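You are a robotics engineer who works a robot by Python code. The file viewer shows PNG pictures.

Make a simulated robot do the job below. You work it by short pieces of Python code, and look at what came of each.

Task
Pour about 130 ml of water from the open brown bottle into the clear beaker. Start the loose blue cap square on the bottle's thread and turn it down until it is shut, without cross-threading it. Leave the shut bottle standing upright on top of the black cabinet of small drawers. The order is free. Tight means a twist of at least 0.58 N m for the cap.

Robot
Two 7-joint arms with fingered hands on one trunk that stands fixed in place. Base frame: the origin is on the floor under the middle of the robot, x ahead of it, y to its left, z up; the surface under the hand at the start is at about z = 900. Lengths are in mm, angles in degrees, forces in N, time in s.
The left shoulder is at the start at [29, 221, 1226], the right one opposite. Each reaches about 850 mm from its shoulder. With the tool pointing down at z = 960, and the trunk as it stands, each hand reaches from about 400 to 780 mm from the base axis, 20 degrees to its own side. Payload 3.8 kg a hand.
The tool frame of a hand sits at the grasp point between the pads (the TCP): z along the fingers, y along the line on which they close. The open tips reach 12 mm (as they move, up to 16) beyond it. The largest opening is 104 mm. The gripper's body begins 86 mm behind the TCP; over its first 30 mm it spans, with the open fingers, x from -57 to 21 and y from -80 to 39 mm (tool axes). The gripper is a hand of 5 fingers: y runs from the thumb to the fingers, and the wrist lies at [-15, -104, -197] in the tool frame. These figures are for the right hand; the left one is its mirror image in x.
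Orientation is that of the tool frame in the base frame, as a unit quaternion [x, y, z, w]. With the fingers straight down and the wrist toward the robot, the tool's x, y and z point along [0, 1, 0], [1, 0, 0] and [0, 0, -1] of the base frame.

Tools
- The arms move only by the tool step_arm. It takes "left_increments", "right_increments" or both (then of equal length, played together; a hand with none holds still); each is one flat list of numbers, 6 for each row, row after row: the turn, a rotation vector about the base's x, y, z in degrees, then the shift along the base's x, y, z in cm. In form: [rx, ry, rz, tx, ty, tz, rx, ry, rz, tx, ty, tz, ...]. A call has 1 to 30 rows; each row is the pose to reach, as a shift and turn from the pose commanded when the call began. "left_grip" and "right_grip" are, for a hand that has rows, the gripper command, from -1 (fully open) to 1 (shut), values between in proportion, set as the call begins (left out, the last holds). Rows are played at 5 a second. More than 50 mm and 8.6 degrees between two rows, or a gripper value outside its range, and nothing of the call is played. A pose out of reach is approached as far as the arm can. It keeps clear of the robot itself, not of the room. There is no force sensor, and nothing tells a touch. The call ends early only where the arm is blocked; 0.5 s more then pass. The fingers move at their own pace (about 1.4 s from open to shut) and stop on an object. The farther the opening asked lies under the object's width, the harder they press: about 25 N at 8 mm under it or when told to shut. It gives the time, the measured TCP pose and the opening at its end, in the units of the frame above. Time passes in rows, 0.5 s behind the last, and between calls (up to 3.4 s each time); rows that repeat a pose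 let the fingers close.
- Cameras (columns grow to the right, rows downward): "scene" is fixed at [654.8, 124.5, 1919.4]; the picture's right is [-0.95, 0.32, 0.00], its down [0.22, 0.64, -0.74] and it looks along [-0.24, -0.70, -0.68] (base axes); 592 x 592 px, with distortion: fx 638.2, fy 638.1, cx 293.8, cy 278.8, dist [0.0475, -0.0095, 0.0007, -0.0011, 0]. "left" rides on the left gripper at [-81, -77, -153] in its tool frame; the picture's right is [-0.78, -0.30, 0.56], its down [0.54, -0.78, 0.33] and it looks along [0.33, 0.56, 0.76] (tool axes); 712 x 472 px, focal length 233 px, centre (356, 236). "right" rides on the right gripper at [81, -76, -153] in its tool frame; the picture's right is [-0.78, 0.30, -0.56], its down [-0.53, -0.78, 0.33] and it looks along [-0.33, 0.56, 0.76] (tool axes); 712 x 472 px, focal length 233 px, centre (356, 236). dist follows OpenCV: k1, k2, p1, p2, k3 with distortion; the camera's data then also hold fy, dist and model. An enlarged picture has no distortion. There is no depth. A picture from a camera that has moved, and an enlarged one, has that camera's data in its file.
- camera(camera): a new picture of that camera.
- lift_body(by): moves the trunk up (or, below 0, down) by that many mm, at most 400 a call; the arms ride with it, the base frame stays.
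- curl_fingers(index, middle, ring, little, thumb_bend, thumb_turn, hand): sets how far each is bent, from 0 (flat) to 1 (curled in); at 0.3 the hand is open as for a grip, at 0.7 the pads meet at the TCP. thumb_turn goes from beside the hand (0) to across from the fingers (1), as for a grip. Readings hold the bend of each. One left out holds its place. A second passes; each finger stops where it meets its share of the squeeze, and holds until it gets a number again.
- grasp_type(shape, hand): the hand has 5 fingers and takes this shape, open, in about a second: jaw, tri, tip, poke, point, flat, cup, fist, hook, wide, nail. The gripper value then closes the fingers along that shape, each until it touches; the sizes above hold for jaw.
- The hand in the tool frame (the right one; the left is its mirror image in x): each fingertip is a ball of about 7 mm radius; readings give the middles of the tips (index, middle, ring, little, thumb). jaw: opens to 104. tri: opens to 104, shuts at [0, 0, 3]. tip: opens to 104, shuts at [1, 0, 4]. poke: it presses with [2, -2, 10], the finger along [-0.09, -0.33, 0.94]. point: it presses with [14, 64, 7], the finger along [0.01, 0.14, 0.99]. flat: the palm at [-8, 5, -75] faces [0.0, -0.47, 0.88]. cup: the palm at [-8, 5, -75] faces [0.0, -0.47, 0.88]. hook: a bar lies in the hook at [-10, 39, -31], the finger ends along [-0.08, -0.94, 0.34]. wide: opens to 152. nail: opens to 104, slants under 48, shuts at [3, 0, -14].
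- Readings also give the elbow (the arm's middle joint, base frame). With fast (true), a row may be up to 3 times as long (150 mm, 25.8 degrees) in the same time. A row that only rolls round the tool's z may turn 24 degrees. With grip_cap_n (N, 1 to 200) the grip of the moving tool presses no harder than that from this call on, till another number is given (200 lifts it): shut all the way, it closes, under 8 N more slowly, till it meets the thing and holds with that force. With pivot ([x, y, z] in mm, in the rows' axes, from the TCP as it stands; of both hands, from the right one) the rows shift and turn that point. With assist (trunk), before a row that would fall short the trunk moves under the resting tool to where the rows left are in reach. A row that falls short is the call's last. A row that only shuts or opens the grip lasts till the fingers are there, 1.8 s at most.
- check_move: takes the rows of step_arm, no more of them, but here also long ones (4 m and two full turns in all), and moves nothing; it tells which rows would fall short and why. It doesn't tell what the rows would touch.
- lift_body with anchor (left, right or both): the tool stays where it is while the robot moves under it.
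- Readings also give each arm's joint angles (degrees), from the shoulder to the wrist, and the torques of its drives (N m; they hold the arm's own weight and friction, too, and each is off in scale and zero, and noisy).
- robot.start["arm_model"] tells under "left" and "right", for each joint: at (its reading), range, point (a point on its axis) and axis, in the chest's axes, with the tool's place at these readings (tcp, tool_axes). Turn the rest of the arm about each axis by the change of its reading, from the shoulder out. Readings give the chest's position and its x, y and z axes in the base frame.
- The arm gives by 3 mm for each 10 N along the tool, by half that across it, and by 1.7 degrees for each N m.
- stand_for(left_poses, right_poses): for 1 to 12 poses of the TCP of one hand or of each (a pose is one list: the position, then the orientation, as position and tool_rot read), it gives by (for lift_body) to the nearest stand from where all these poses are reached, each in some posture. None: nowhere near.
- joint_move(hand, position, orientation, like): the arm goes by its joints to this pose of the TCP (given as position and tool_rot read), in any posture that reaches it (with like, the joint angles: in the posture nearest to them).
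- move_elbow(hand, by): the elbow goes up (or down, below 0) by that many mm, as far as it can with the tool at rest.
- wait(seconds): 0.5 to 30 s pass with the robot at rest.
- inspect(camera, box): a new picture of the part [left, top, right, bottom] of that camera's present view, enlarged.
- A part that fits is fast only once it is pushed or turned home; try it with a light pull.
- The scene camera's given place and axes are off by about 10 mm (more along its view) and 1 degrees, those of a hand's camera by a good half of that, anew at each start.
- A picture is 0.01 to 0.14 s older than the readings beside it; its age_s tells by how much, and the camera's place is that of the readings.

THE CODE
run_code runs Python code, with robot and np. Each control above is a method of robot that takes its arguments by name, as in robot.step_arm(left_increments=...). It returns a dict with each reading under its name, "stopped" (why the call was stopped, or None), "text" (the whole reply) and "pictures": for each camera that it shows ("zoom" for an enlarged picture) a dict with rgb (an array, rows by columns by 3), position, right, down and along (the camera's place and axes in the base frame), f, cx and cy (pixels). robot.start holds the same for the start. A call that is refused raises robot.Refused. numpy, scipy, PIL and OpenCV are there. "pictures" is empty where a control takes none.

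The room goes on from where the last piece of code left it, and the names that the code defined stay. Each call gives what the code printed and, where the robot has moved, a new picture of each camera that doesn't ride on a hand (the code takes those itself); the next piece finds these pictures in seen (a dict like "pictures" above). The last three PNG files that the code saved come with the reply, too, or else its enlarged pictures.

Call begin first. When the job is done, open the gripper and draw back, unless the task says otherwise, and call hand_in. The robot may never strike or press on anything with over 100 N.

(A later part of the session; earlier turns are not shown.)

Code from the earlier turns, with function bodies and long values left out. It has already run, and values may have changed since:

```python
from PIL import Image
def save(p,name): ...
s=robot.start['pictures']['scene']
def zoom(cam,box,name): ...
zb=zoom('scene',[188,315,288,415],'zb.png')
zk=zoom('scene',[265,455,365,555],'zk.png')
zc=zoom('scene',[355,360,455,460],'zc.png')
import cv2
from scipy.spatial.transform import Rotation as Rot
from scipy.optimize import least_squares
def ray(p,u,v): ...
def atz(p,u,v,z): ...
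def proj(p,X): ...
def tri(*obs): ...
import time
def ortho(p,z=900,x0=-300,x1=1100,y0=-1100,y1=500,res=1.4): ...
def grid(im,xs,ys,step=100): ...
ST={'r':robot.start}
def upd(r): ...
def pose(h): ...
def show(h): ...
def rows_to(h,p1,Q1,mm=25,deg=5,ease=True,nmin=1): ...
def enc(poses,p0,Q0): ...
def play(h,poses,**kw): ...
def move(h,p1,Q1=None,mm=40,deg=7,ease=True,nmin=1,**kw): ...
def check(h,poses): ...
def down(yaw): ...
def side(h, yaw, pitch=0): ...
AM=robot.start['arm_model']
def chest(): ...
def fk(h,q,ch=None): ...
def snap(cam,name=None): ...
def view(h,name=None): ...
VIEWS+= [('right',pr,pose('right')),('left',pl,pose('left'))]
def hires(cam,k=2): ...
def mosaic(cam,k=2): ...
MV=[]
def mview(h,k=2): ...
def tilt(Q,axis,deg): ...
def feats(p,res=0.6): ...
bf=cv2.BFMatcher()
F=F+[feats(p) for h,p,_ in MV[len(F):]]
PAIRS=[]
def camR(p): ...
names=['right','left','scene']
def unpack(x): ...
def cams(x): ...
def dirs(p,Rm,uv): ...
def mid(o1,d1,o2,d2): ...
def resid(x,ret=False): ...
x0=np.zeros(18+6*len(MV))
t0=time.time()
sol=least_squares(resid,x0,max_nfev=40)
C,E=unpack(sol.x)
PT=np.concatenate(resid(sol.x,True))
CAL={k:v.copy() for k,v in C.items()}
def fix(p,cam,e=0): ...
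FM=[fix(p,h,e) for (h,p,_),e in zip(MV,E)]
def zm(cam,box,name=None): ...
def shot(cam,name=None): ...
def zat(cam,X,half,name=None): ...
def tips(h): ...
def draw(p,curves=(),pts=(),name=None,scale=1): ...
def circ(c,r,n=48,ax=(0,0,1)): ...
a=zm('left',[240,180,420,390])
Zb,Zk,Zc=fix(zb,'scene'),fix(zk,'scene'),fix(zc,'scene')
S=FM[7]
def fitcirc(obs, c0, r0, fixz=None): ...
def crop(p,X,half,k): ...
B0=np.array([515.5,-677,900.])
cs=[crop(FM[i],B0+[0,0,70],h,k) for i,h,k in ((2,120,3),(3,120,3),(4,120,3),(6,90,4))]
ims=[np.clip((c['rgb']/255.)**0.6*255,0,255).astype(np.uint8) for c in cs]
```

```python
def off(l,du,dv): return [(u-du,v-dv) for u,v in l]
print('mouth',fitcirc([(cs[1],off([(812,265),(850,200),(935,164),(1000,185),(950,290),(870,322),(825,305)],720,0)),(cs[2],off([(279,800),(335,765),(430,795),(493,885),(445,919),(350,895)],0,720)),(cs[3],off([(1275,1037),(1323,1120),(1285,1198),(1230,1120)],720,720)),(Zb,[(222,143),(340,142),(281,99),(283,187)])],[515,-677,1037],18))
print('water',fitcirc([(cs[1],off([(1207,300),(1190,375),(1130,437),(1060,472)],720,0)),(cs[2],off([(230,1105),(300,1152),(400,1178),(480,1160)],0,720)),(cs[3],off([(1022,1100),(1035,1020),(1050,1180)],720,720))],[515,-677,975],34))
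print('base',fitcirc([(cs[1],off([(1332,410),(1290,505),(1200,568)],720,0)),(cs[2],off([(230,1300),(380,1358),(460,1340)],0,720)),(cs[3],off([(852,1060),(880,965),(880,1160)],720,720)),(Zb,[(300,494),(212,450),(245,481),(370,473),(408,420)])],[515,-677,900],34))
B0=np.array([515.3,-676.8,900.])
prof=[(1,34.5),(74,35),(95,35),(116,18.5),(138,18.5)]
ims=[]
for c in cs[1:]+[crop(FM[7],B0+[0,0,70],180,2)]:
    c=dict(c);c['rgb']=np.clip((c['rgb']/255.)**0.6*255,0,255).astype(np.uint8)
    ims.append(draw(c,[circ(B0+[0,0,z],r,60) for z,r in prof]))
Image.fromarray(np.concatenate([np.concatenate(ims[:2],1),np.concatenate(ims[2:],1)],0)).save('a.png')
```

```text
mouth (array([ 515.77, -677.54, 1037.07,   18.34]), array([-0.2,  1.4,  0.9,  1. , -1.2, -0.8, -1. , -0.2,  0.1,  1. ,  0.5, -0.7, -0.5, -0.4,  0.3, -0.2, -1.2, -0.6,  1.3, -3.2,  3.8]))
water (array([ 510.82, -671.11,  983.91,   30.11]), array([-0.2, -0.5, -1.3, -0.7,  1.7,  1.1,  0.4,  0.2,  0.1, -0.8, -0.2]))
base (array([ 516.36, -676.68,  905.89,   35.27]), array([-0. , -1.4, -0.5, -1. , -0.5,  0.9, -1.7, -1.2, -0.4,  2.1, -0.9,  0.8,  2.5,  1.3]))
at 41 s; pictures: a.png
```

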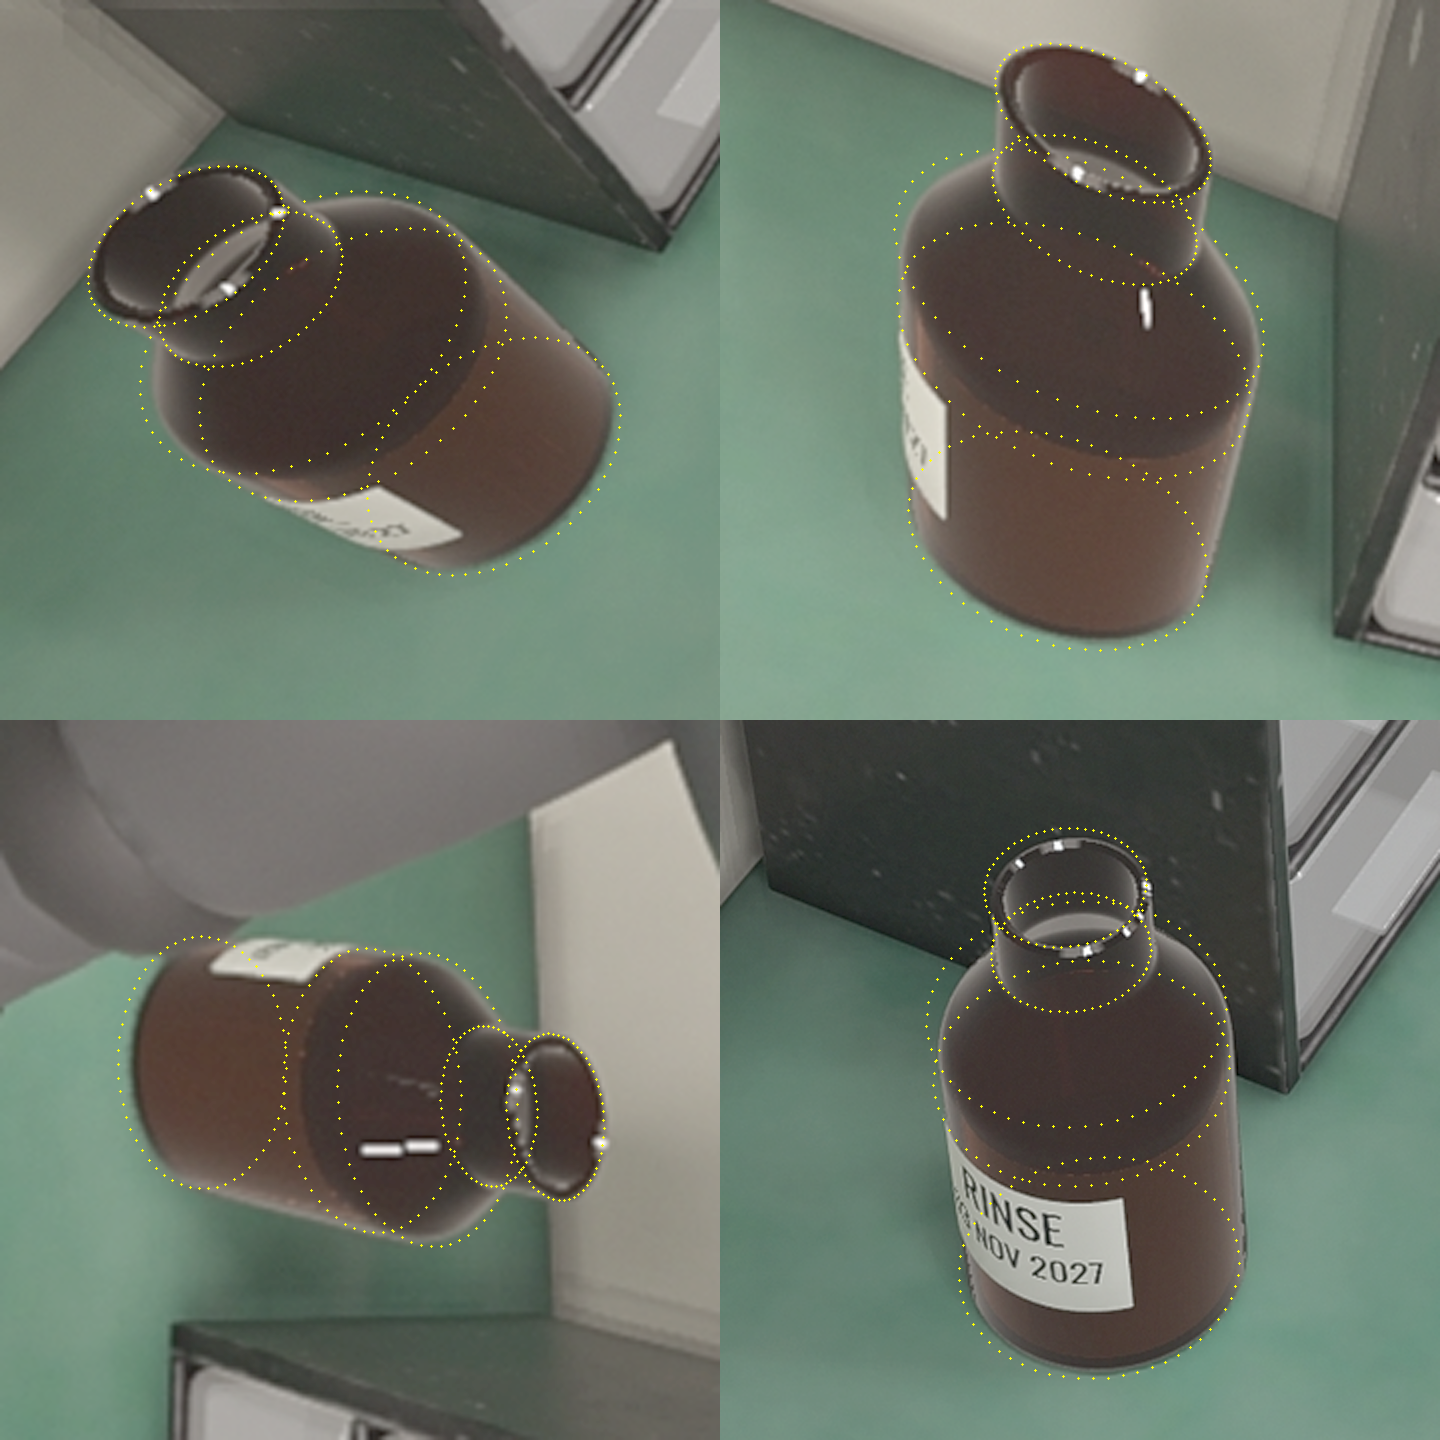

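```python
B0=np.array([515.6,-677.2,900.]); K0=np.array([467.7,-366,900.]); CAP0=np.array([232,-517,900.])
def ik(h,P,Q,q0,ch=None,w=0.02,margin=3):
    rg=np.array(AM[h]['range']); Rt=Q.as_matrix()
    def f(q):
        p,Rm,_,_=fk(h,q,ch); return np.concatenate([p-P,Rot.from_matrix(Rm@Rt.T).as_rotvec(degrees=True)*3,w*(q-q0)])
    s_=least_squares(f,np.clip(q0,rg[:,0]+margin+.1,rg[:,1]-margin-.1),bounds=(rg[:,0]+margin,rg[:,1]-margin),max_nfev=60)
    return s_.x,np.linalg.norm(s_.fun[:6])
def allik(h,P,Q,n=25,ch=None,seed=0):
    rg=np.array(AM[h]['range']); rs=np.random.RandomState(seed); out=[]
    for _ in range(n):
        q,e=ik(h,np.array(P,float),Q,rs.uniform(rg[:,0],rg[:,1]),ch,w=0.005)
        if e<1.5: out.append((q,fk(h,q,ch)[2][3]))
    return sorted(out,key=lambda a:a[1][2])
def grasp_pose(h,B,yaw,pitch,height,depth):
    Q=side(h,yaw,pitch); a=np.radians(yaw)
    return np.array(B,float)+[depth*np.cos(a),depth*np.sin(a),height],Q
P,Q=grasp_pose('right',B0,-52,20,72,10)
print(P,P+Q.apply([-15,-104,-197]))
for q,e in allik('right',P,Q): print(q,e)
```

```text
[ 521.76 -685.08  972.  ] [ 486.58 -471.13 1025.28]
[ 36.1   15.41  25.12  64.48 -68.91 -65.86 149.01] [ 200.49 -310.02  999.25]
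[ 36.26  15.07  25.63  64.48 -69.43 -65.55 148.88] [ 201.29 -308.61  999.3 ]
[ 38.14  11.63  30.94  64.51 105.11  62.22 -32.32] [ 209.78 -294.1  1000.73]
[ 39.49   9.6   34.24  64.48 -78.34 -60.11 147.12] [ 215.44 -285.43 1002.71]
[ 39.69   9.26  34.8   64.51 101.09  59.76 -32.97] [ 216.29 -283.99 1003.01]
[ 42.46   5.74  41.01  64.51  94.57  55.8  -33.62] [ 226.98 -268.84 1008.59]
[ 43.63   4.46  43.45  64.51  91.98  54.25 -33.73] [ 231.21 -263.3  1011.38]
[ 46.6    1.65  49.28  64.48 -94.35 -50.6  146.38] [ 241.35 -251.17 1019.39]
[ 51.71  -2.09  58.66  64.51  75.03  44.99 -32.34] [ 256.91 -234.93 1035.13]
[ 35.52  46.81 -23.39  64.5  156.88  86.28 -11.  ] [ 162.07 -425.17 1057.2 ]
[ 35.56  46.8  -23.42  64.47 -23.11 -86.27 169.  ] [ 162.19 -425.12 1057.24]
[ 35.56  46.8  -23.42  64.47 -23.11 -86.27 169.  ] [ 162.19 -425.12 1057.24]
[  70.68   60.94  -89.74   64.47   14.73  -87.9  -169.  ] [ 183.95 -461.2  1154.41]
[  70.68   60.94  -89.74   64.47   14.73  -87.9  -169.  ] [ 183.94 -461.2  1154.41]
[  70.69   60.94  -89.75   64.47   14.73  -87.9  -169.  ] [ 183.95 -461.2  1154.42]
[  70.69   60.94  -89.75   64.47   14.73  -87.9  -169.  ] [ 183.95 -461.2  1154.42]
at 41 s; pictures: none, as the robot has not moved
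```

```python
GY,GP,GH,GD=-52,25,72,10
Pg,Qg=grasp_pose('right',B0,GY,GP,GH,GD)
# bottle frame in tool frame
def rel(Pt,Qt,Pb,Qb): return Qt.inv().apply(np.array(Pb)-Pt),Qt.inv()*Qb
def tool_for(Pb,Qb,r): 
    Qt=Qb*r[1].inv(); return np.array(Pb)-Qt.apply(r[0]),Qt
Qb0=Rot.from_euler('z',GY,degrees=True)   # bottle x = grasp heading
REL=rel(Pg,Qg,B0,Qb0)
def pourpose(lip,heading,alpha,tiltdeg,H=137,r=17):
    # alpha: pour direction measured from the grasp heading; heading: pour direction in base
    Qb=Rot.from_euler('z',heading-alpha,degrees=True)
    a=np.radians(heading); ax=np.array([-np.sin(a),np.cos(a),0])
    Qb=Rot.from_rotvec(ax*tiltdeg,degrees=True)*Qb
    lb=np.array([r*np.cos(np.radians(alpha)),r*np.sin(np.radians(alpha)),H])
    return np.array(lip)-Qb.apply(lb),Qb
qg,e=ik('right',Pg,Qg,np.array([38,25,10,64,-55,-70,150.]));print('grasp',qg,e,fk('right',qg)[2][[3,5]])
for heading,alpha in ((45,65),(30,65),(15,65),(30,80)):
    print(heading,alpha); q=qg.copy()
    d=np.array([np.cos(np.radians(heading)),np.sin(np.radians(heading)),0])
    for t in (0,30,60,75,90,100):
        lip=K0-d*10+[0,0,125] if t>=60 else K0-d*(10+(60-t))+[0,0,125+(60-t)]
        Pt,Qt=tool_for(*pourpose(lip,heading,alpha,t),REL)
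        q,e=ik('right',Pt,Qt,q); pts=fk('right',q)[2]
        print('  ',t,q.round(0),round(e,1),'elb',pts[3].round(0),'wr',pts[5].round(0),'cam',(Pt+Qt.apply([81,-76,-153])).round(0),'tcp',Pt.round(0))
# volume against tilt
def vol(t,Ri=32,rn=15.5):
    zs=np.arange(4.25,137,0.5); r=np.interp(zs,[4,92,104,116,137],[Ri,Ri,26,rn,rn]); t=np.radians(t)
    x0=rn-(137-zs)/np.tan(t) if abs(t-np.pi/2)>1e-6 else np.full_like(zs,rn)
    x0=np.clip(x0/r,-1,1); return float(np.sum(r*r*(np.arccos(x0)-x0*np.sqrt(1-x0*x0)))*0.5/1000)
print([(t,round(vol(t))) for t in range(50,100,3)])
```

```text
grasp [ 34.58  24.14  13.55  64.83 -52.9  -75.16 146.74] 0.0016013993244131711 [[ 188.89 -346.05 1008.34]
 [ 490.13 -474.89 1041.82]]
45 65
   0 [-12.  19.   6. 137. -41. -85. 129.] 0.0 elb [ -16. -317.  947.] wr [ 277. -269. 1090.] cam [ 343. -324. 1158.] tcp [ 416. -431. 1020.]
   30 [ -8.  26.  -4. 130. -54. -92. 113.] 0.0 elb [   2. -346.  957.] wr [ 300. -247. 1057.] cam [ 389. -278. 1112.] tcp [ 415. -431. 1005.]
   60 [ -3.  31. -14. 123. -65. -96.  92.] 0.0 elb [  28. -363.  964.] wr [ 321. -225. 1024.] cam [ 426. -241. 1051.] tcp [ 423. -424. 1004.]
   75 [ -2.  35. -16. 122. -68. -97.  79.] 0.0 elb [  34. -379.  974.] wr [ 321. -226. 1023.] cam [ 429. -238. 1032.] tcp [ 420. -426. 1021.]
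   90 [ -0.  38. -19. 122. -71. -96.  67.] 0.0 elb [  40. -394.  984.] wr [ 321. -226. 1021.] cam [ 429. -238. 1013.] tcp [ 421. -425. 1038.]
   100 [  0.  41. -21. 122. -72. -95.  58.] 0.0 elb [  43. -403.  991.] wr [ 320. -227. 1021.] cam [ 427. -240. 1001.] tcp [ 423. -423. 1049.]
30 65
   0 [ -3.  13.  -3. 132. -58. -99. 132.] 0.0 elb [  25. -282.  934.] wr [ 309. -223. 1090.] cam [ 359. -293. 1158.] tcp [ 401. -415. 1020.]
   30 [   1.   18.  -10.  123.  -68. -105.  111.] 0.0 elb [  44. -304.  940.] wr [ 336. -208. 1057.] cam [ 415. -261. 1112.] tcp [ 400. -416. 1005.]
   60 [   6.   21.  -17.  114.  -76. -108.   87.] 0.0 elb [  69. -318.  947.] wr [ 363. -192. 1024.] cam [ 460. -234. 1051.] tcp [ 409. -410. 1004.]
   75 [   7.   25.  -20.  114.  -79. -107.   73.] 0.0 elb [  73. -333.  953.] wr [ 362. -193. 1023.] cam [ 464. -232. 1032.] tcp [ 406. -412. 1021.]
   90 [   8.   28.  -22.  114.  -81. -106.   59.] 0.0 elb [  77. -346.  960.] wr [ 362. -193. 1021.] cam [ 463. -233. 1013.] tcp [ 407. -411. 1038.]
   100 [   9.   30.  -24.  114.  -82. -104.   49.] 0.0 elb [  79. -354.  964.] wr [ 361. -193. 1021.] cam [ 461. -234. 1001.] tcp [ 410. -410. 1049.]
15 65
   0 [   6.    5.   -8.  123.  -73. -110.  134.] 0.0 elb [  68. -244.  931.] wr [ 351. -187. 1090.] cam [ 381. -267. 1158.] tcp [ 390. -396. 1020.]
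   30 [   9.    5.  -10.  114.  -84. -112.  109.] 0.0 elb [  83. -241.  933.] wr [ 382. -179. 1057.] cam [ 444. -251. 1112.] tcp [ 389. -396. 1005.]
   60 [  13.    7.  -13.  103.  -92. -112.   84.] 0.0 elb [ 103. -249.  938.] wr [ 411. -171. 1024.] cam [ 494. -237. 1051.] tcp [ 400. -394. 1004.]
   75 [  13.    9.  -14.  103.  -96. -110.   69.] 0.0 elb [ 105. -258.  939.] wr [ 411. -171. 1023.] cam [ 499. -236. 1032.] tcp [ 397. -394. 1021.]
   90 [  13.   11.  -16.  103.  -98. -107.   54.] 0.0 elb [ 105. -267.  941.] wr [ 410. -171. 1021.] cam [ 498. -236. 1013.] tcp [ 398. -394. 1038.]
   100 [  14.   12.  -17.  103.  -99. -104.   44.] 0.0 elb [ 106. -272.  942.] wr [ 410. -172. 1021.] cam [ 495. -237. 1001.] tcp [ 401. -393. 1049.]
30 80
   0 [   7.    6.   -5.  122.  -70. -108.  134.] 0.0 elb [  74. -250.  932.] wr [ 360. -208. 1090.] cam [ 390. -288. 1158.] tcp [ 399. -417. 1020.]
   30 [   7.   12.  -11.  111.  -81. -111.  116.] 0.0 elb [  76. -275.  936.] wr [ 381. -196. 1031.] cam [ 443. -258. 1098.] tcp [ 398. -417. 1006.]
   60 [   9.   16.  -17.  102.  -92. -109.   96.] 0.0 elb [  81. -294.  941.] wr [ 391. -190.  979.] cam [ 479. -237. 1026.] tcp [ 409. -411. 1006.]
   75 [   7.   20.  -19.  104.  -95. -106.   83.] 0.0 elb [  73. -312.  945.] wr [ 380. -196.  973.] cam [ 476. -238. 1004.] tcp [ 406. -413. 1023.]
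   90 [   5.   24.  -20.  106.  -97. -101.   70.] 0.0 elb [  65. -330.  951.] wr [ 368. -204.  970.] cam [ 469. -242.  984.] tcp [ 408. -412. 1040.]
   100 [  4.  27. -21. 108. -98. -98.  61.] 0.0 elb [  59. -342.  955.] wr [ 360. -208.  970.] cam [ 462. -247.  971.] tcp [ 411. -410. 1051.]
[(50, 325), (53, 319), (56, 312), (59, 303), (62, 293), (65, 280), (68, 263), (71, 241), (74, 214), (77, 185), (80, 156), (83, 128), (86, 100), (89, 73), (92, 49), (95, 28), (98, 13)]
at 41 s; pictures: none, as the robot has not moved
```

```python
upd(robot.lift_body(by=50)); show('right'); show('left'); print(ST['r']['chest axes'])
Pp,Qp=np.array([380,-500,1280.]),side('right',-35,25)
for q,e in allik('right',Pp,Qp,12): print(q,e)
qp,e=ik('right',Pp,Qp,np.array([30,25,10,110,-50,-80,150.]));print(qp,e)
q0=np.array(ST['r']['right_joint angles'])
for a in np.linspace(0,1,9):
    p,Rm,pts,_=fk('right',q0+(qp-q0)*a); print(p.round(0),'w',round((p[0]-p[1])*.707),'elb',pts[3].round(0),'wr',pts[5].round(0))
```

```text
right t 42.2 p [ 229.7 -560.9 1328.3] x [0.5, 0.866, 0.002] z [0.002, 0.001, -1.0] open 103.6 
   q [80.0, 125.7, -39.4, 109.3, 99.3, -90.4, 19.8] elbow [-130.0, -470.2, 1332.9] chest [-19.8, -0.8, 1275.7]
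left t 42.2 p [ 480.8  -58.9 1250.5] x [0.095, 0.996, -0.002] z [-0.004, -0.001, -1.0] open 103.8 
   q [91.7, 10.2, -60.9, 92.4, 53.7, -105.7, 62.3] elbow [314.1, 245.8, 1286.5] chest [-19.8, -0.8, 1275.7]
[[0.9994, 0.0001, -0.0341], [-0.0001, 1.0, 0.0002], [0.0341, -0.0002, 0.9994]]
[ 30.35  12.67  14.61 135.46 128.75 104.54 -91.66] [ 179.93 -293.12 1039.08]
[  29.63   15.53   13.96  135.45  -49.29 -106.59   90.12] [ 175.26 -306.85 1040.52]
[ 39.04 -13.35  22.53 135.45 -66.09 -83.17  75.43] [ 214.73 -165.4  1062.38]
[ 42.12 -20.    25.47 135.45 -69.3  -77.04  72.88] [ 220.26 -133.86 1078.89]
[ 42.13 -20.    25.47 135.45 -69.3  -77.04  72.88] [ 220.26 -133.87 1078.89]
[  13.6   129.57   -8.2   135.45   57.56  -96.76 -169.  ] [  11.81 -449.58 1459.47]
[  13.6   129.57   -8.2   135.45   57.56  -96.75 -169.  ] [  11.81 -449.57 1459.49]
[  27.65   23.54   12.31  135.45  -43.35 -112.     95.6 ] 0.014929028937477044
[ 229. -562. 1329.] w 559 elb [-127. -470. 1329.] wr [ 131. -523. 1527.]
[ 298. -553. 1331.] w 601 elb [ -66. -497. 1330.] wr [ 203. -473. 1518.]
[ 364. -530. 1337.] w 632 elb [  -4. -512. 1315.] wr [ 254. -421. 1499.]
[ 419. -497. 1345.] w 648 elb [  55. -513. 1286.] wr [ 285. -375. 1476.]
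[ 455. -466. 1354.] w 651 elb [ 104. -501. 1245.] wr [ 300. -338. 1453.]
[ 470. -447. 1360.] w 648 elb [ 141. -478. 1196.] wr [ 305. -314. 1430.]
[ 462. -450. 1354.] w 645 elb [ 163. -442. 1144.] wr [ 303. -302. 1407.]
[ 433. -471. 1329.] w 639 elb [ 170. -397. 1093.] wr [ 297. -301. 1381.]
[ 380. -500. 1280.] w 622 elb [ 161. -344. 1048.] wr [ 288. -308. 1350.]
at 42 s; pictures: scene
```

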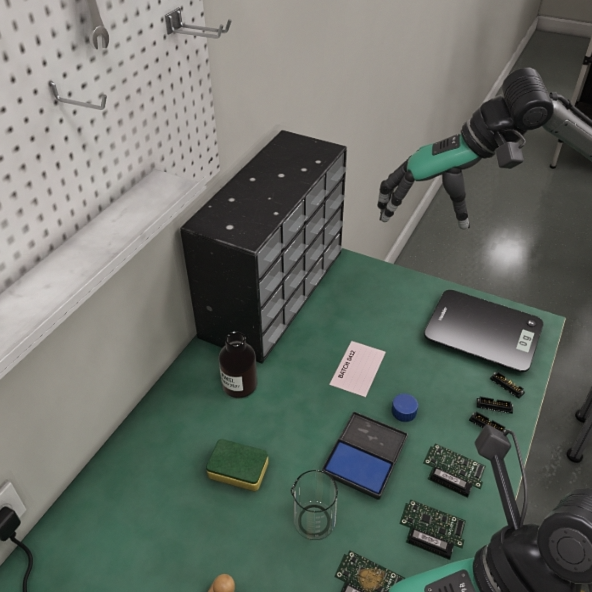

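```python
move('left',[480,60,1250],down(-5))
Pp,Qp=np.array([460,-530,1180.]),side('right',-35,25)
qp,e=ik('right',Pp,Qp,np.array([30,25,10,100,-50,-80,130.]));print(qp,e)
q0=np.array(ST['r']['right_joint angles']); ws=[]
for a in np.linspace(0,1,9):
    p,Rm,pts,_=fk('right',q0+(qp-q0)*a); ws.append((p[0]-p[1])*.707); print(p.round(0),'w',round(ws[-1]),'elb',pts[3].round(0),'wr',pts[5].round(0))
if e<1 and max(ws)<720:
    r=upd(robot.joint_move(hand='right',position=Pp.tolist(),orientation=Qp.as_quat().tolist(),like=qp.tolist())); show('right')
    shot('right','a.png')
```

```text
[ 19.23  19.56  11.46 118.3  -43.13 -94.46 114.78] 0.00513149948948879
[ 228. -561. 1329.] w 558 elb [-130. -469. 1331.] wr [ 130. -522. 1526.]
[ 308. -558. 1332.] w 612 elb [ -65. -497. 1333.] wr [ 207. -483. 1517.]
[ 385. -540. 1333.] w 654 elb [  -0. -512. 1316.] wr [ 267. -441. 1495.]
[ 452. -512. 1331.] w 682 elb [  59. -512. 1283.] wr [ 311. -404. 1466.]
[ 501. -486. 1325.] w 698 elb [ 107. -498. 1236.] wr [ 340. -374. 1432.]
[ 529. -473. 1312.] w 708 elb [ 139. -471. 1180.] wr [ 359. -353. 1394.]
[ 533. -479. 1286.] w 716 elb [ 153. -432. 1123.] wr [ 370. -341. 1353.]
[ 511. -502. 1242.] w 716 elb [ 148. -382. 1069.] wr [ 373. -337. 1305.]
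[ 460. -530. 1180.] w 700 elb [ 128. -325. 1025.] wr [ 368. -338. 1250.]
right t 46.9 p [ 460. -530. 1179.] x [0.347, -0.244, 0.906] z [0.742, -0.519, -0.424] open 103.7 
   q [31.9, 76.3, -29.3, 118.7, 8.9, -110.8, 164.3] elbow [84.0, -500.4, 1217.1] chest [-21.1, -0.2, 1275.2]
at 47 s; pictures: scene, a.png
```

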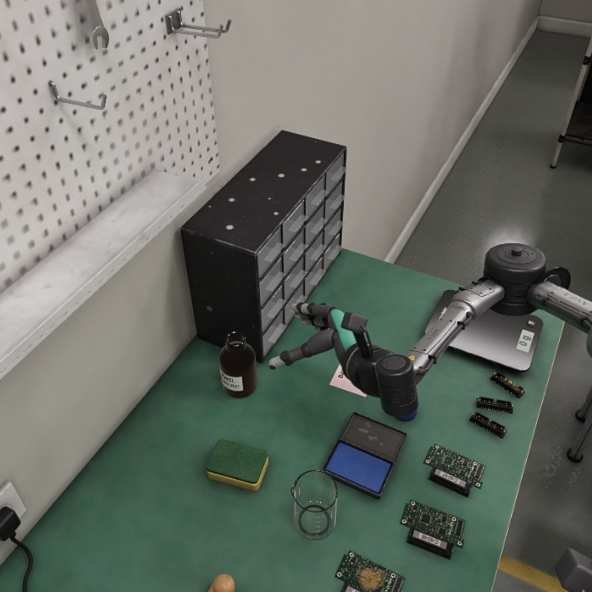

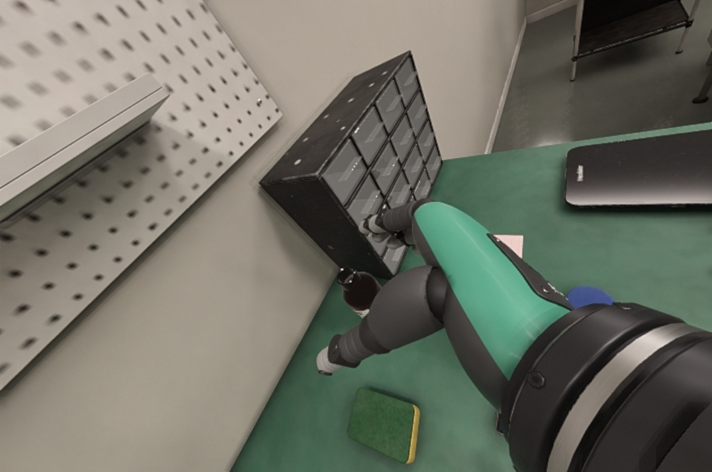

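```python
upd(robot.move_elbow(hand='right',by=-140)); show('right')
def grip(h,g,n=1,**kw):
    r=upd(robot.step_arm(**{h+'_increments':[0.]*6*n,h+'_grip':g},**kw)); print('open',r[h+'_opening'],'bend',r[h+'_bend'],'tips',r[h+'_fingertips']); return r
grip('right',-0.65)
zg=Qg.as_matrix()[:,2]; yg=Qg.as_matrix()[:,1]; fw=np.array([np.cos(np.radians(GY)),np.sin(np.radians(GY)),0])
H1=Pg-fw*70+[0,0,90]-yg*3
print(check('right',[(H1,Qg),(Pg-fw*50+[0,0,40],Qg),(Pg,Qg)]))
```

```text
right t 48.5 p [ 460.4 -529.5 1180.1] x [0.35, -0.244, 0.904] z [0.743, -0.516, -0.427] open 103.7 
   q [16.5, 41.3, 2.6, 118.7, -25.6, -106.0, 130.5] elbow [102.7, -415.4, 1069.1] chest [-21.4, -0.1, 1275.5]
open 84.2 bend [0.38, 0.37, 0.37, 0.36, 0.38, 0.98] tips [[5.9, 48.5, 4.5], [-12.1, 50.1, 4.0], [-27.1, 51.1, -0.1], [-42.3, 52.1, -15.7], [-0.3, -49.2, 2.6]]
every row is in reach
right fingertips at the last pose, as now bent (base frame): [[486.0, -720.0, 976.0], [481.0, -715.0, 961.0], [474.0, -708.0, 948.0], [460.0, -692.0, 940.0], [562.0, -657.0, 971.0]]
at 50 s; pictures: scene
```

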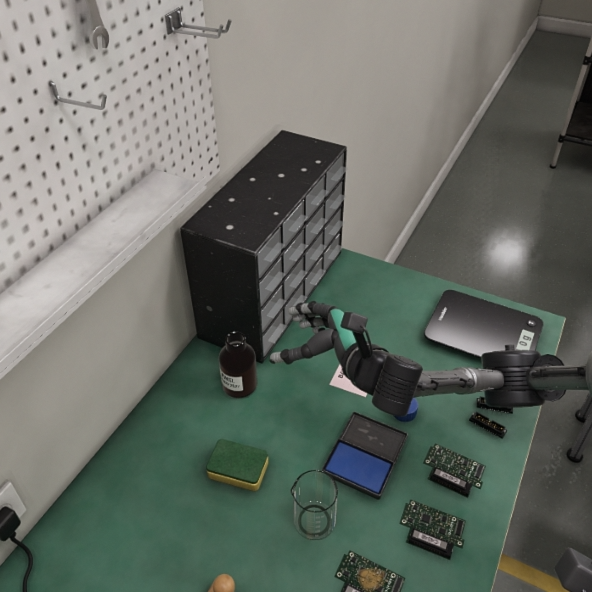

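```python
move('right',H1,Qg,mm=30); show('right')
def bottle_curves(Pb,Qb,n=60):
    ax=Qb.apply([0,0,1]); return [circ(Pb+ax*z,r,n,ax) for z,r in [(3,34.5),(92,34.5),(117,18.3),(137,18.3)]]
a=zm('right',[230,150,500,420]); draw(a,bottle_curves(B0,Qb0),name='a.png')
zm('scene',[180,260,440,520],'b.png');
```

```text
right t 51.7 p [ 478.3 -628.9 1063.2] x [0.262, -0.331, 0.906] z [0.556, -0.716, -0.423] open 84.9 
   q [21.8, 36.0, -0.8, 86.5, -35.6, -95.8, 148.7] elbow [128.5, -394.6, 1061.0] chest [-20.7, -0.2, 1275.7]
at 52 s; pictures: scene, a.png, b.png
```

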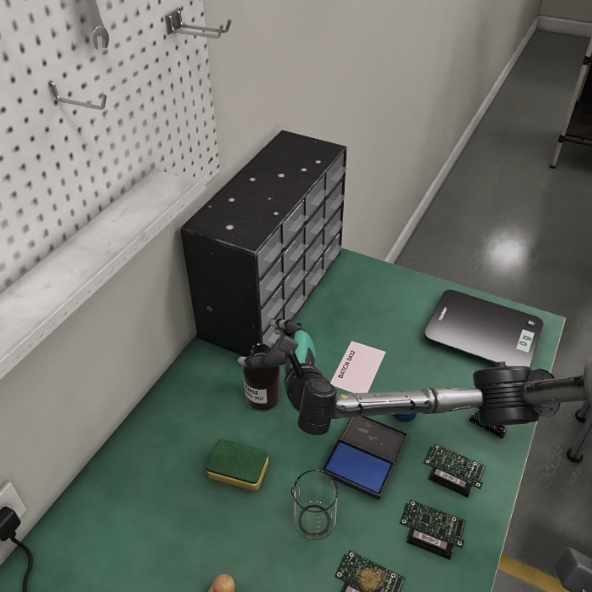

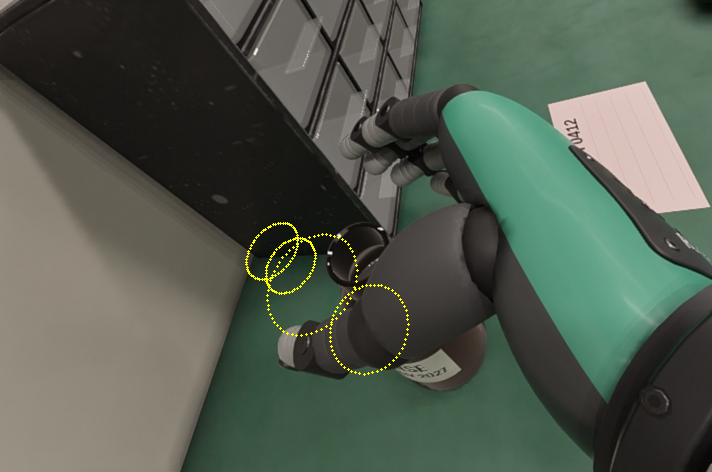

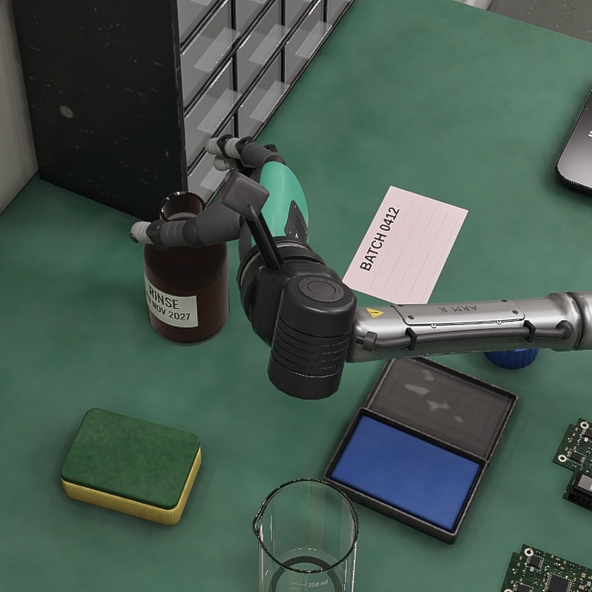

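```python
a=zm('scene',[212,325,312,425],'a.png')
b=zm('right',[320,250,460,390],'b.png')
c=shot('scene')
d=np.abs(c['rgb'].astype(int)-s['rgb'].astype(int)).sum(2)
Image.fromarray(np.clip(d*2,0,255).astype(np.uint8)).save('c.png')
print(tips('right'), ST['r']['right_bend'], ST['r']['right_joint torques'])
```

```text
[[ 442.79 -664.48 1066.77]
 [ 437.85 -658.57 1050.72]
 [ 430.84 -651.28 1038.86]
 [ 419.25 -634.68 1030.52]
 [ 520.72 -599.89 1061.63]] [0.37, 0.37, 0.37, 0.38, 0.38, 0.98] [7.24, 8.82, 3.26, 7.6, -1.23, 0.35, -0.07]
at 52 s; pictures: a.png, b.png, c.png
```

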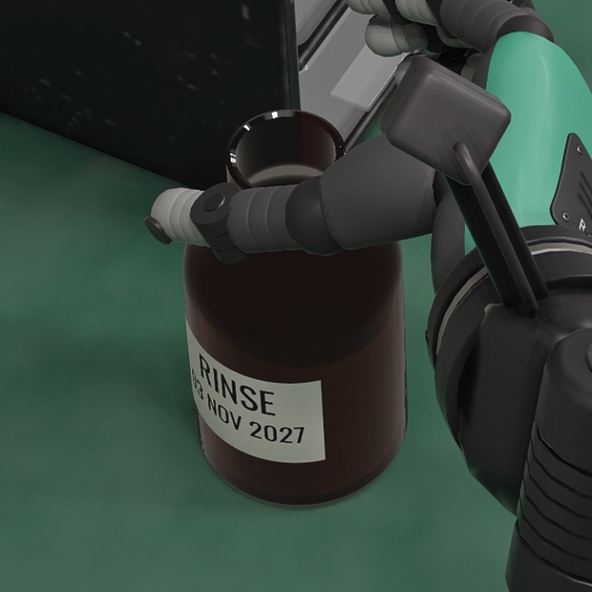

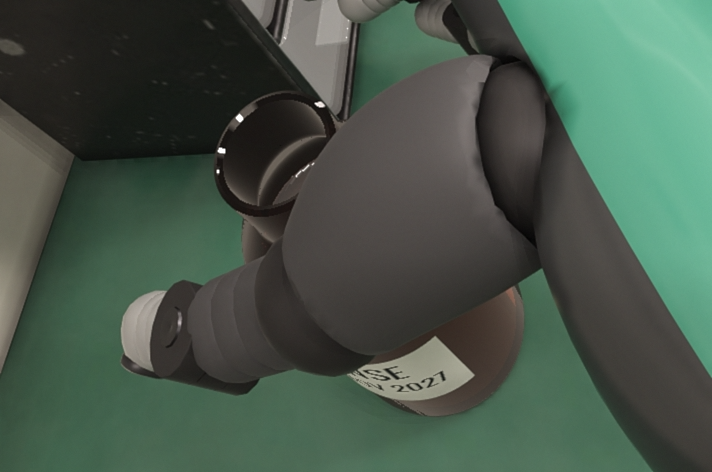

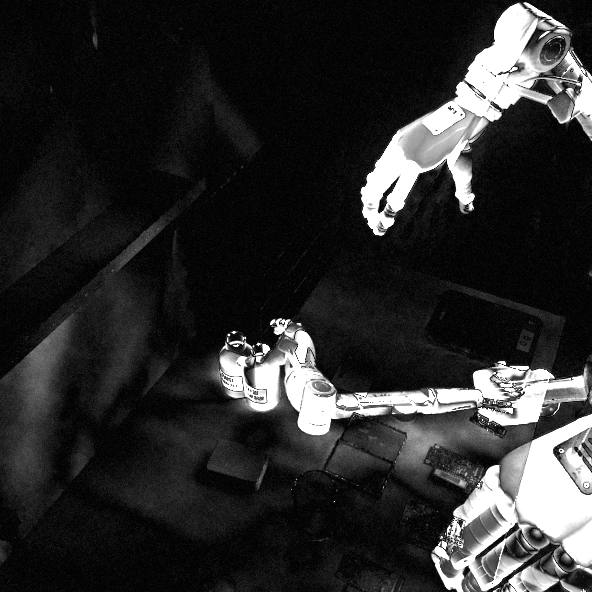

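```python
print('base',fitcirc([(a,[(303,509),(208,458),(245,495),(370,488),(406,430)])],[480,-630,900],34,900.5))
print('mouth R',fitcirc([(b,[(214,168),(228,120),(280,91),(325,105),(235,207),(262,217)])],[480,-630,1037],18,1037))
print('mouth S',fitcirc([(a,[(226,155),(285,109),(345,150),(240,125),(328,122)])],[480,-630,1037],18,1037))
upd(robot.wait(seconds=2))
b2=zm('right',[320,250,460,390],'b.png')
print(np.abs(b2['rgb'].astype(int)-b['rgb']).mean())
```

```text
base (array([ 478.49, -633.71,  900.5 ,   33.76]), array([ 0. ,  0.1, -0.1,  0.1, -0.1]))
mouth R (array([ 477.79, -632.64, 1037.  ,   18.49]), array([-0.3,  0.7, -0.5,  0.1, -0.4,  0.4]))
mouth S (array([ 480.47, -632.3 , 1037.  ,   18.19]), array([-0.1, -0. ,  0.1,  0.2, -0.2]))
9.37474508823716
at 54 s; pictures: scene, b.png
```

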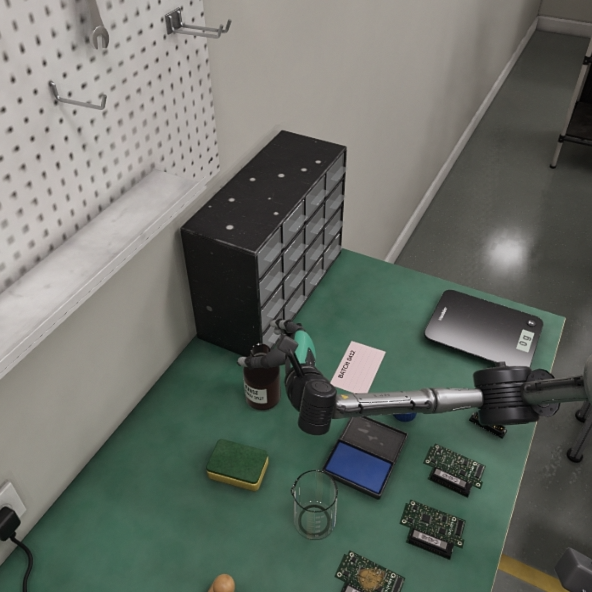

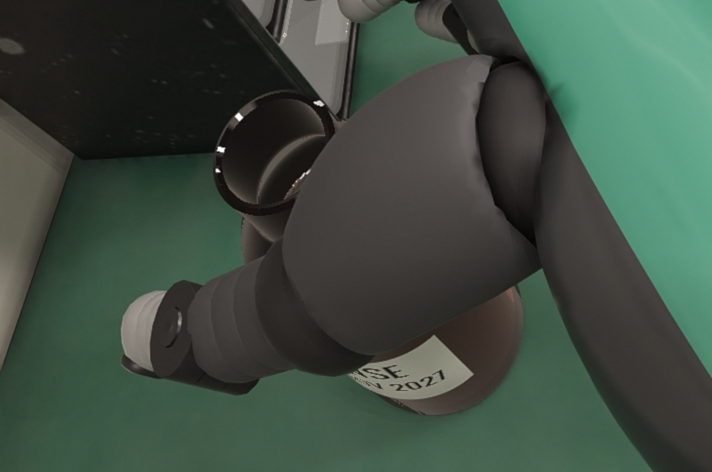

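```python
B1=np.array([478.2,-633.0,900.])
GY,GP,GH,GD=-33,20,72,14
Pg,Qg=grasp_pose('right',B1,GY,GP,GH,GD)
print(Pg,'wrist',Pg+Qg.apply([-15,-104,-197]))
grip('right',-0.85)
move('right',Pg+[0,0,90],Qg,mm=20,deg=5); show('right')
a=zm('right',[280,200,480,400]); draw(a,bottle_curves(B1,Qb0),name='a.png')
```

```text
[ 489.94 -640.62  972.  ] wrist [ 387.03 -449.79 1025.28]
open 96.2 bend [0.33, 0.33, 0.33, 0.34, 0.33, 0.98] tips [[6.2, 55.1, 4.2], [-11.0, 55.0, 3.2], [-26.9, 55.5, 0.5], [-43.0, 53.7, -17.4], [-0.3, -55.7, 2.8]]
right t 55.7 p [ 491.  -640.1 1061.8] x [0.285, -0.186, 0.94] z [0.786, -0.517, -0.34] open 95.9 
   q [6.3, 42.6, 6.4, 95.2, -27.1, -75.5, 149.8] elbow [66.1, -421.6, 1063.6] chest [-20.8, -0.3, 1275.9]
at 56 s; pictures: scene, a.png
```

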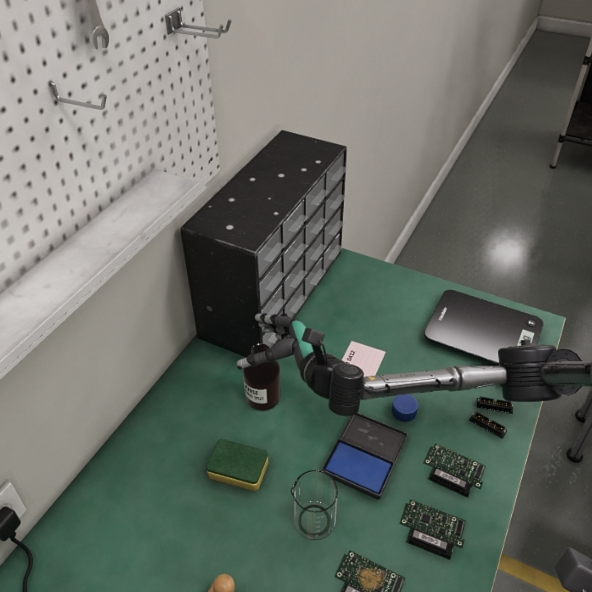

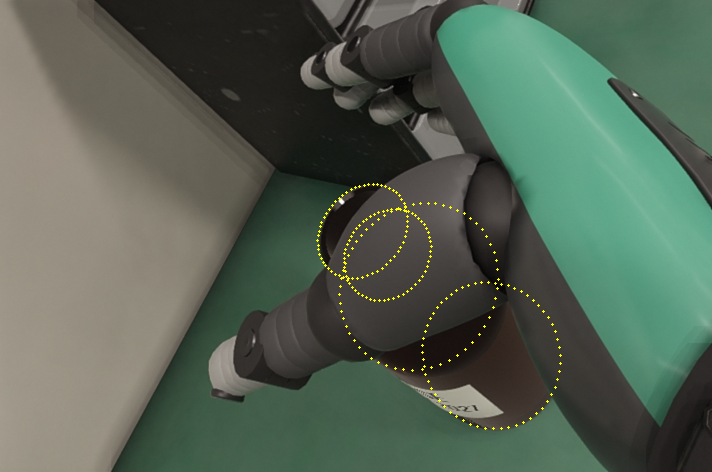

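```python
ok=move('right',Pg+[0,0,40],Qg,mm=15); show('right')
if ok: ok=move('right',Pg,Qg,mm=12); show('right')
a=zm('right',[230,170,470,410]); draw(a,bottle_curves(B1,Qb0),name='a.png')
b=zm('scene',[200,320,400,520]); draw(b,bottle_curves(B1,Qb0),name='b.png');
```

```text
right t 57.1 p [ 492.3 -640.1 1009.7] x [0.287, -0.19, 0.939] z [0.79, -0.508, -0.344] open 95.9 
   q [4.8, 40.4, 4.3, 89.9, -30.7, -70.9, 155.9] elbow [61.5, -410.4, 1056.7] chest [-20.7, -0.3, 1275.5]
right t 58.4 p [ 487.7 -640.8  973.6] x [0.286, -0.182, 0.941] z [0.791, -0.51, -0.339] open 95.9 
   q [4.8, 36.7, 4.0, 85.0, -36.2, -66.7, 159.3] elbow [63.2, -397.1, 1040.5] chest [-20.8, -0.3, 1275.3]
at 58 s; pictures: scene, a.png, b.png
```

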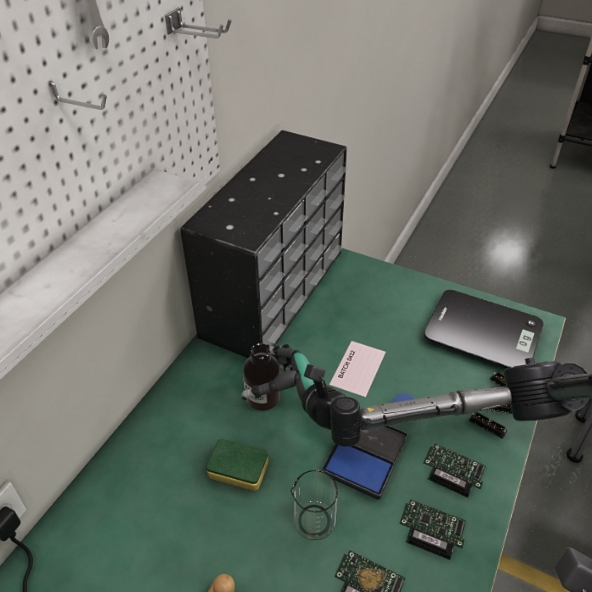

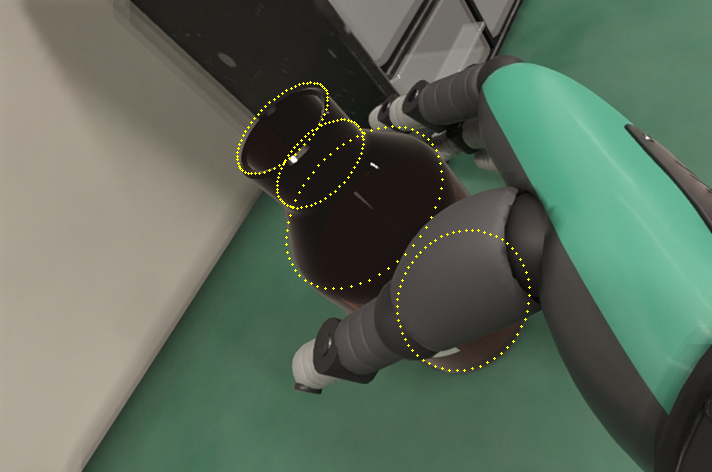

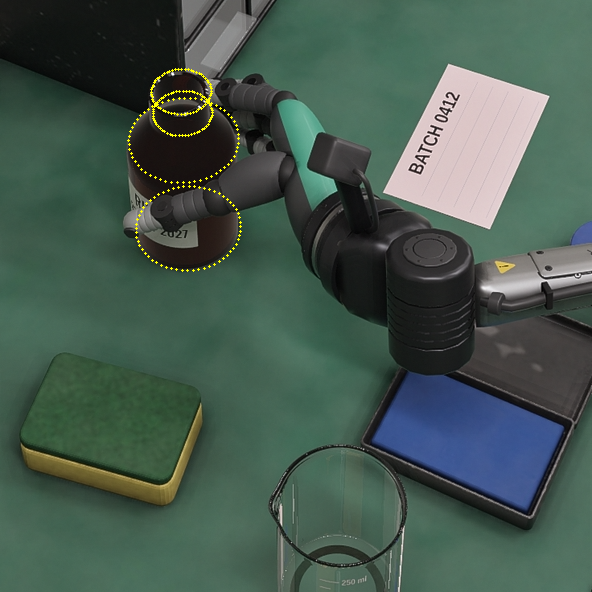

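```python
for i in range(3):
    upd(robot.wait(seconds=0.5)); print(pose('right')[0])
print(Pg)
grip('right',1,n=8,grip_cap_n=6)
show('right')
a=zm('right',[230,170,470,410]); draw(a,bottle_curves(B1,Qb0),name='a.png');
```

```text
[ 487.8 -640.7  973.9]
[ 487.8 -640.7  973.9]
[ 487.8 -640.7  974. ]
[ 489.94 -640.62  972.  ]
open 70.3 bend [0.35, 0.46, 0.45, 0.44, 0.47, 0.99] tips [[6.4, 50.9, 5.6], [-11.3, 38.3, 3.7], [-27.0, 40.1, -0.4], [-43.2, 43.3, -12.3], [0.2, -38.2, 2.3]]
right t 62.7 p [ 489.7 -641.1  974.1] x [0.288, -0.184, 0.94] z [0.789, -0.51, -0.342] open 70.3 
   q [4.9, 36.7, 3.9, 85.0, -36.1, -66.8, 159.3] elbow [63.2, -397.1, 1040.5] chest [-20.6, -0.0, 1275.3]
at 63 s; pictures: scene, a.png
```

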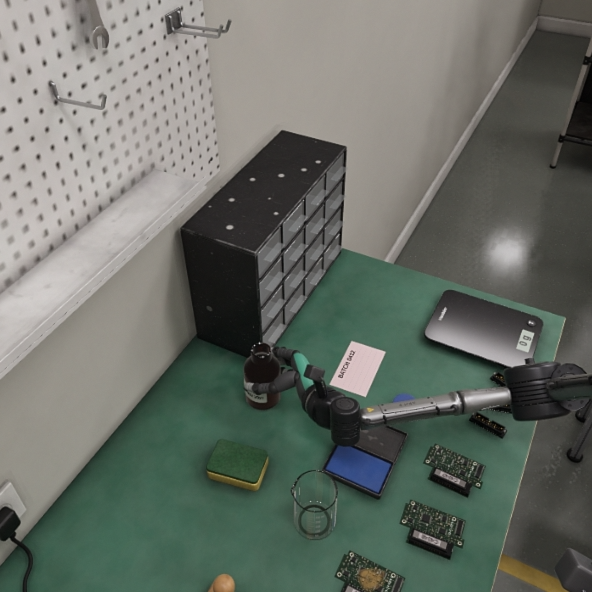

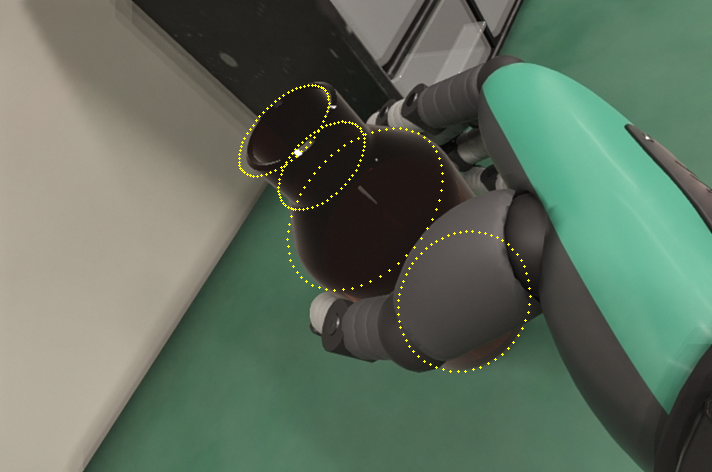

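```python
grip('right',1,n=5,grip_cap_n=15)
show('right')
a=zm('right',[290,180,430,320]); draw(a,bottle_curves(B1,Qb0),tips('right'),name='a.png');
b=zm('scene',[222,325,322,425]); draw(b,bottle_curves(B1,Qb0),tips('right'),name='b.png');
```

```text
open 68.1 bend [0.37, 0.47, 0.46, 0.45, 0.49, 1.0] tips [[5.9, 45.2, 6.9], [-11.5, 37.0, 3.9], [-26.7, 39.2, 0.0], [-42.8, 41.7, -11.9], [0.5, -37.9, 2.6]]
right t 63.8 p [ 489.7 -641.5  974.1] x [0.289, -0.181, 0.94] z [0.789, -0.511, -0.341] open 68.1 
   q [4.9, 36.7, 3.9, 84.9, -36.2, -66.8, 159.3] elbow [63.2, -397.1, 1040.5] chest [-20.6, -0.1, 1275.3]
at 64 s; pictures: scene, a.png, b.png
```

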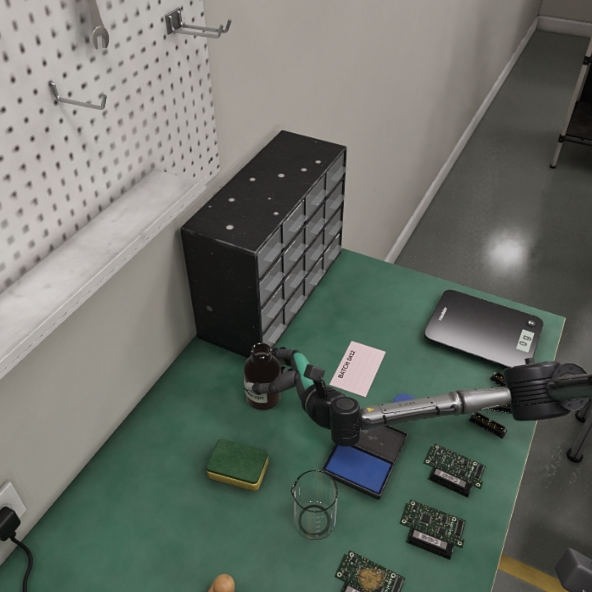

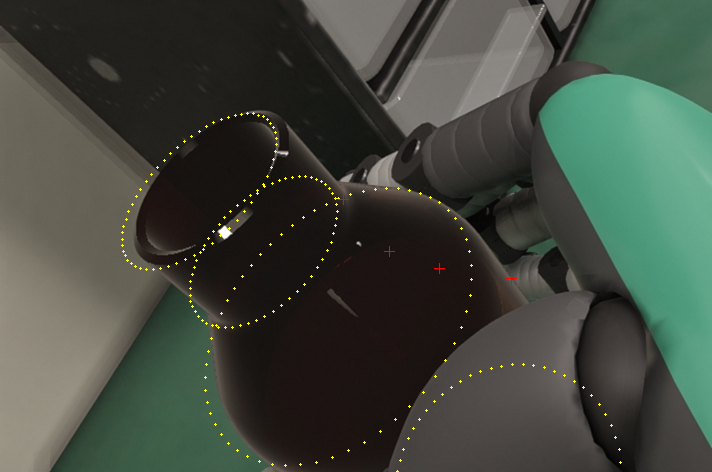

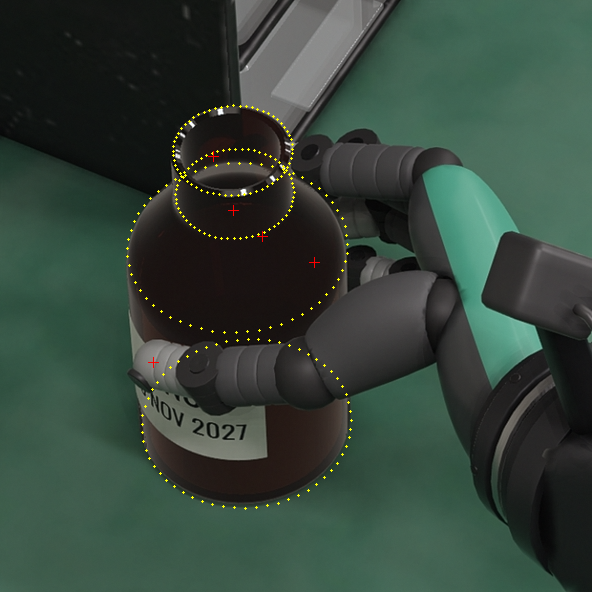

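```python
grip('right',1,n=6,grip_cap_n=200)
grip('right',1,n=6)
show('right')
a=zm('right',[290,180,430,320]); draw(a,bottle_curves(B1,Qb0),tips('right'),name='a.png');
b=zm('scene',[222,325,322,425]); draw(b,bottle_curves(B1,Qb0),tips('right'),name='b.png');
```

```text
open 63.7 bend [0.38, 0.47, 0.46, 0.45, 0.54, 1.0] tips [[6.0, 44.3, 7.5], [-9.9, 35.5, 3.8], [-26.7, 39.2, 0.0], [-42.8, 41.7, -11.9], [0.5, -37.9, 2.6]]
open 63.7 bend [0.38, 0.47, 0.46, 0.45, 0.53, 1.0] tips [[6.0, 44.3, 7.5], [-10.7, 35.5, 3.8], [-26.7, 39.2, 0.0], [-42.8, 41.7, -11.9], [0.5, -37.9, 2.6]]
right t 66.4 p [ 489.5 -641.5  974. ] x [0.289, -0.181, 0.94] z [0.789, -0.511, -0.341] open 63.7 
   q [4.8, 36.7, 3.9, 85.0, -36.1, -66.7, 159.2] elbow [63.2, -397.1, 1040.5] chest [-20.7, -0.2, 1275.3]
at 66 s; pictures: scene, a.png, b.png
```

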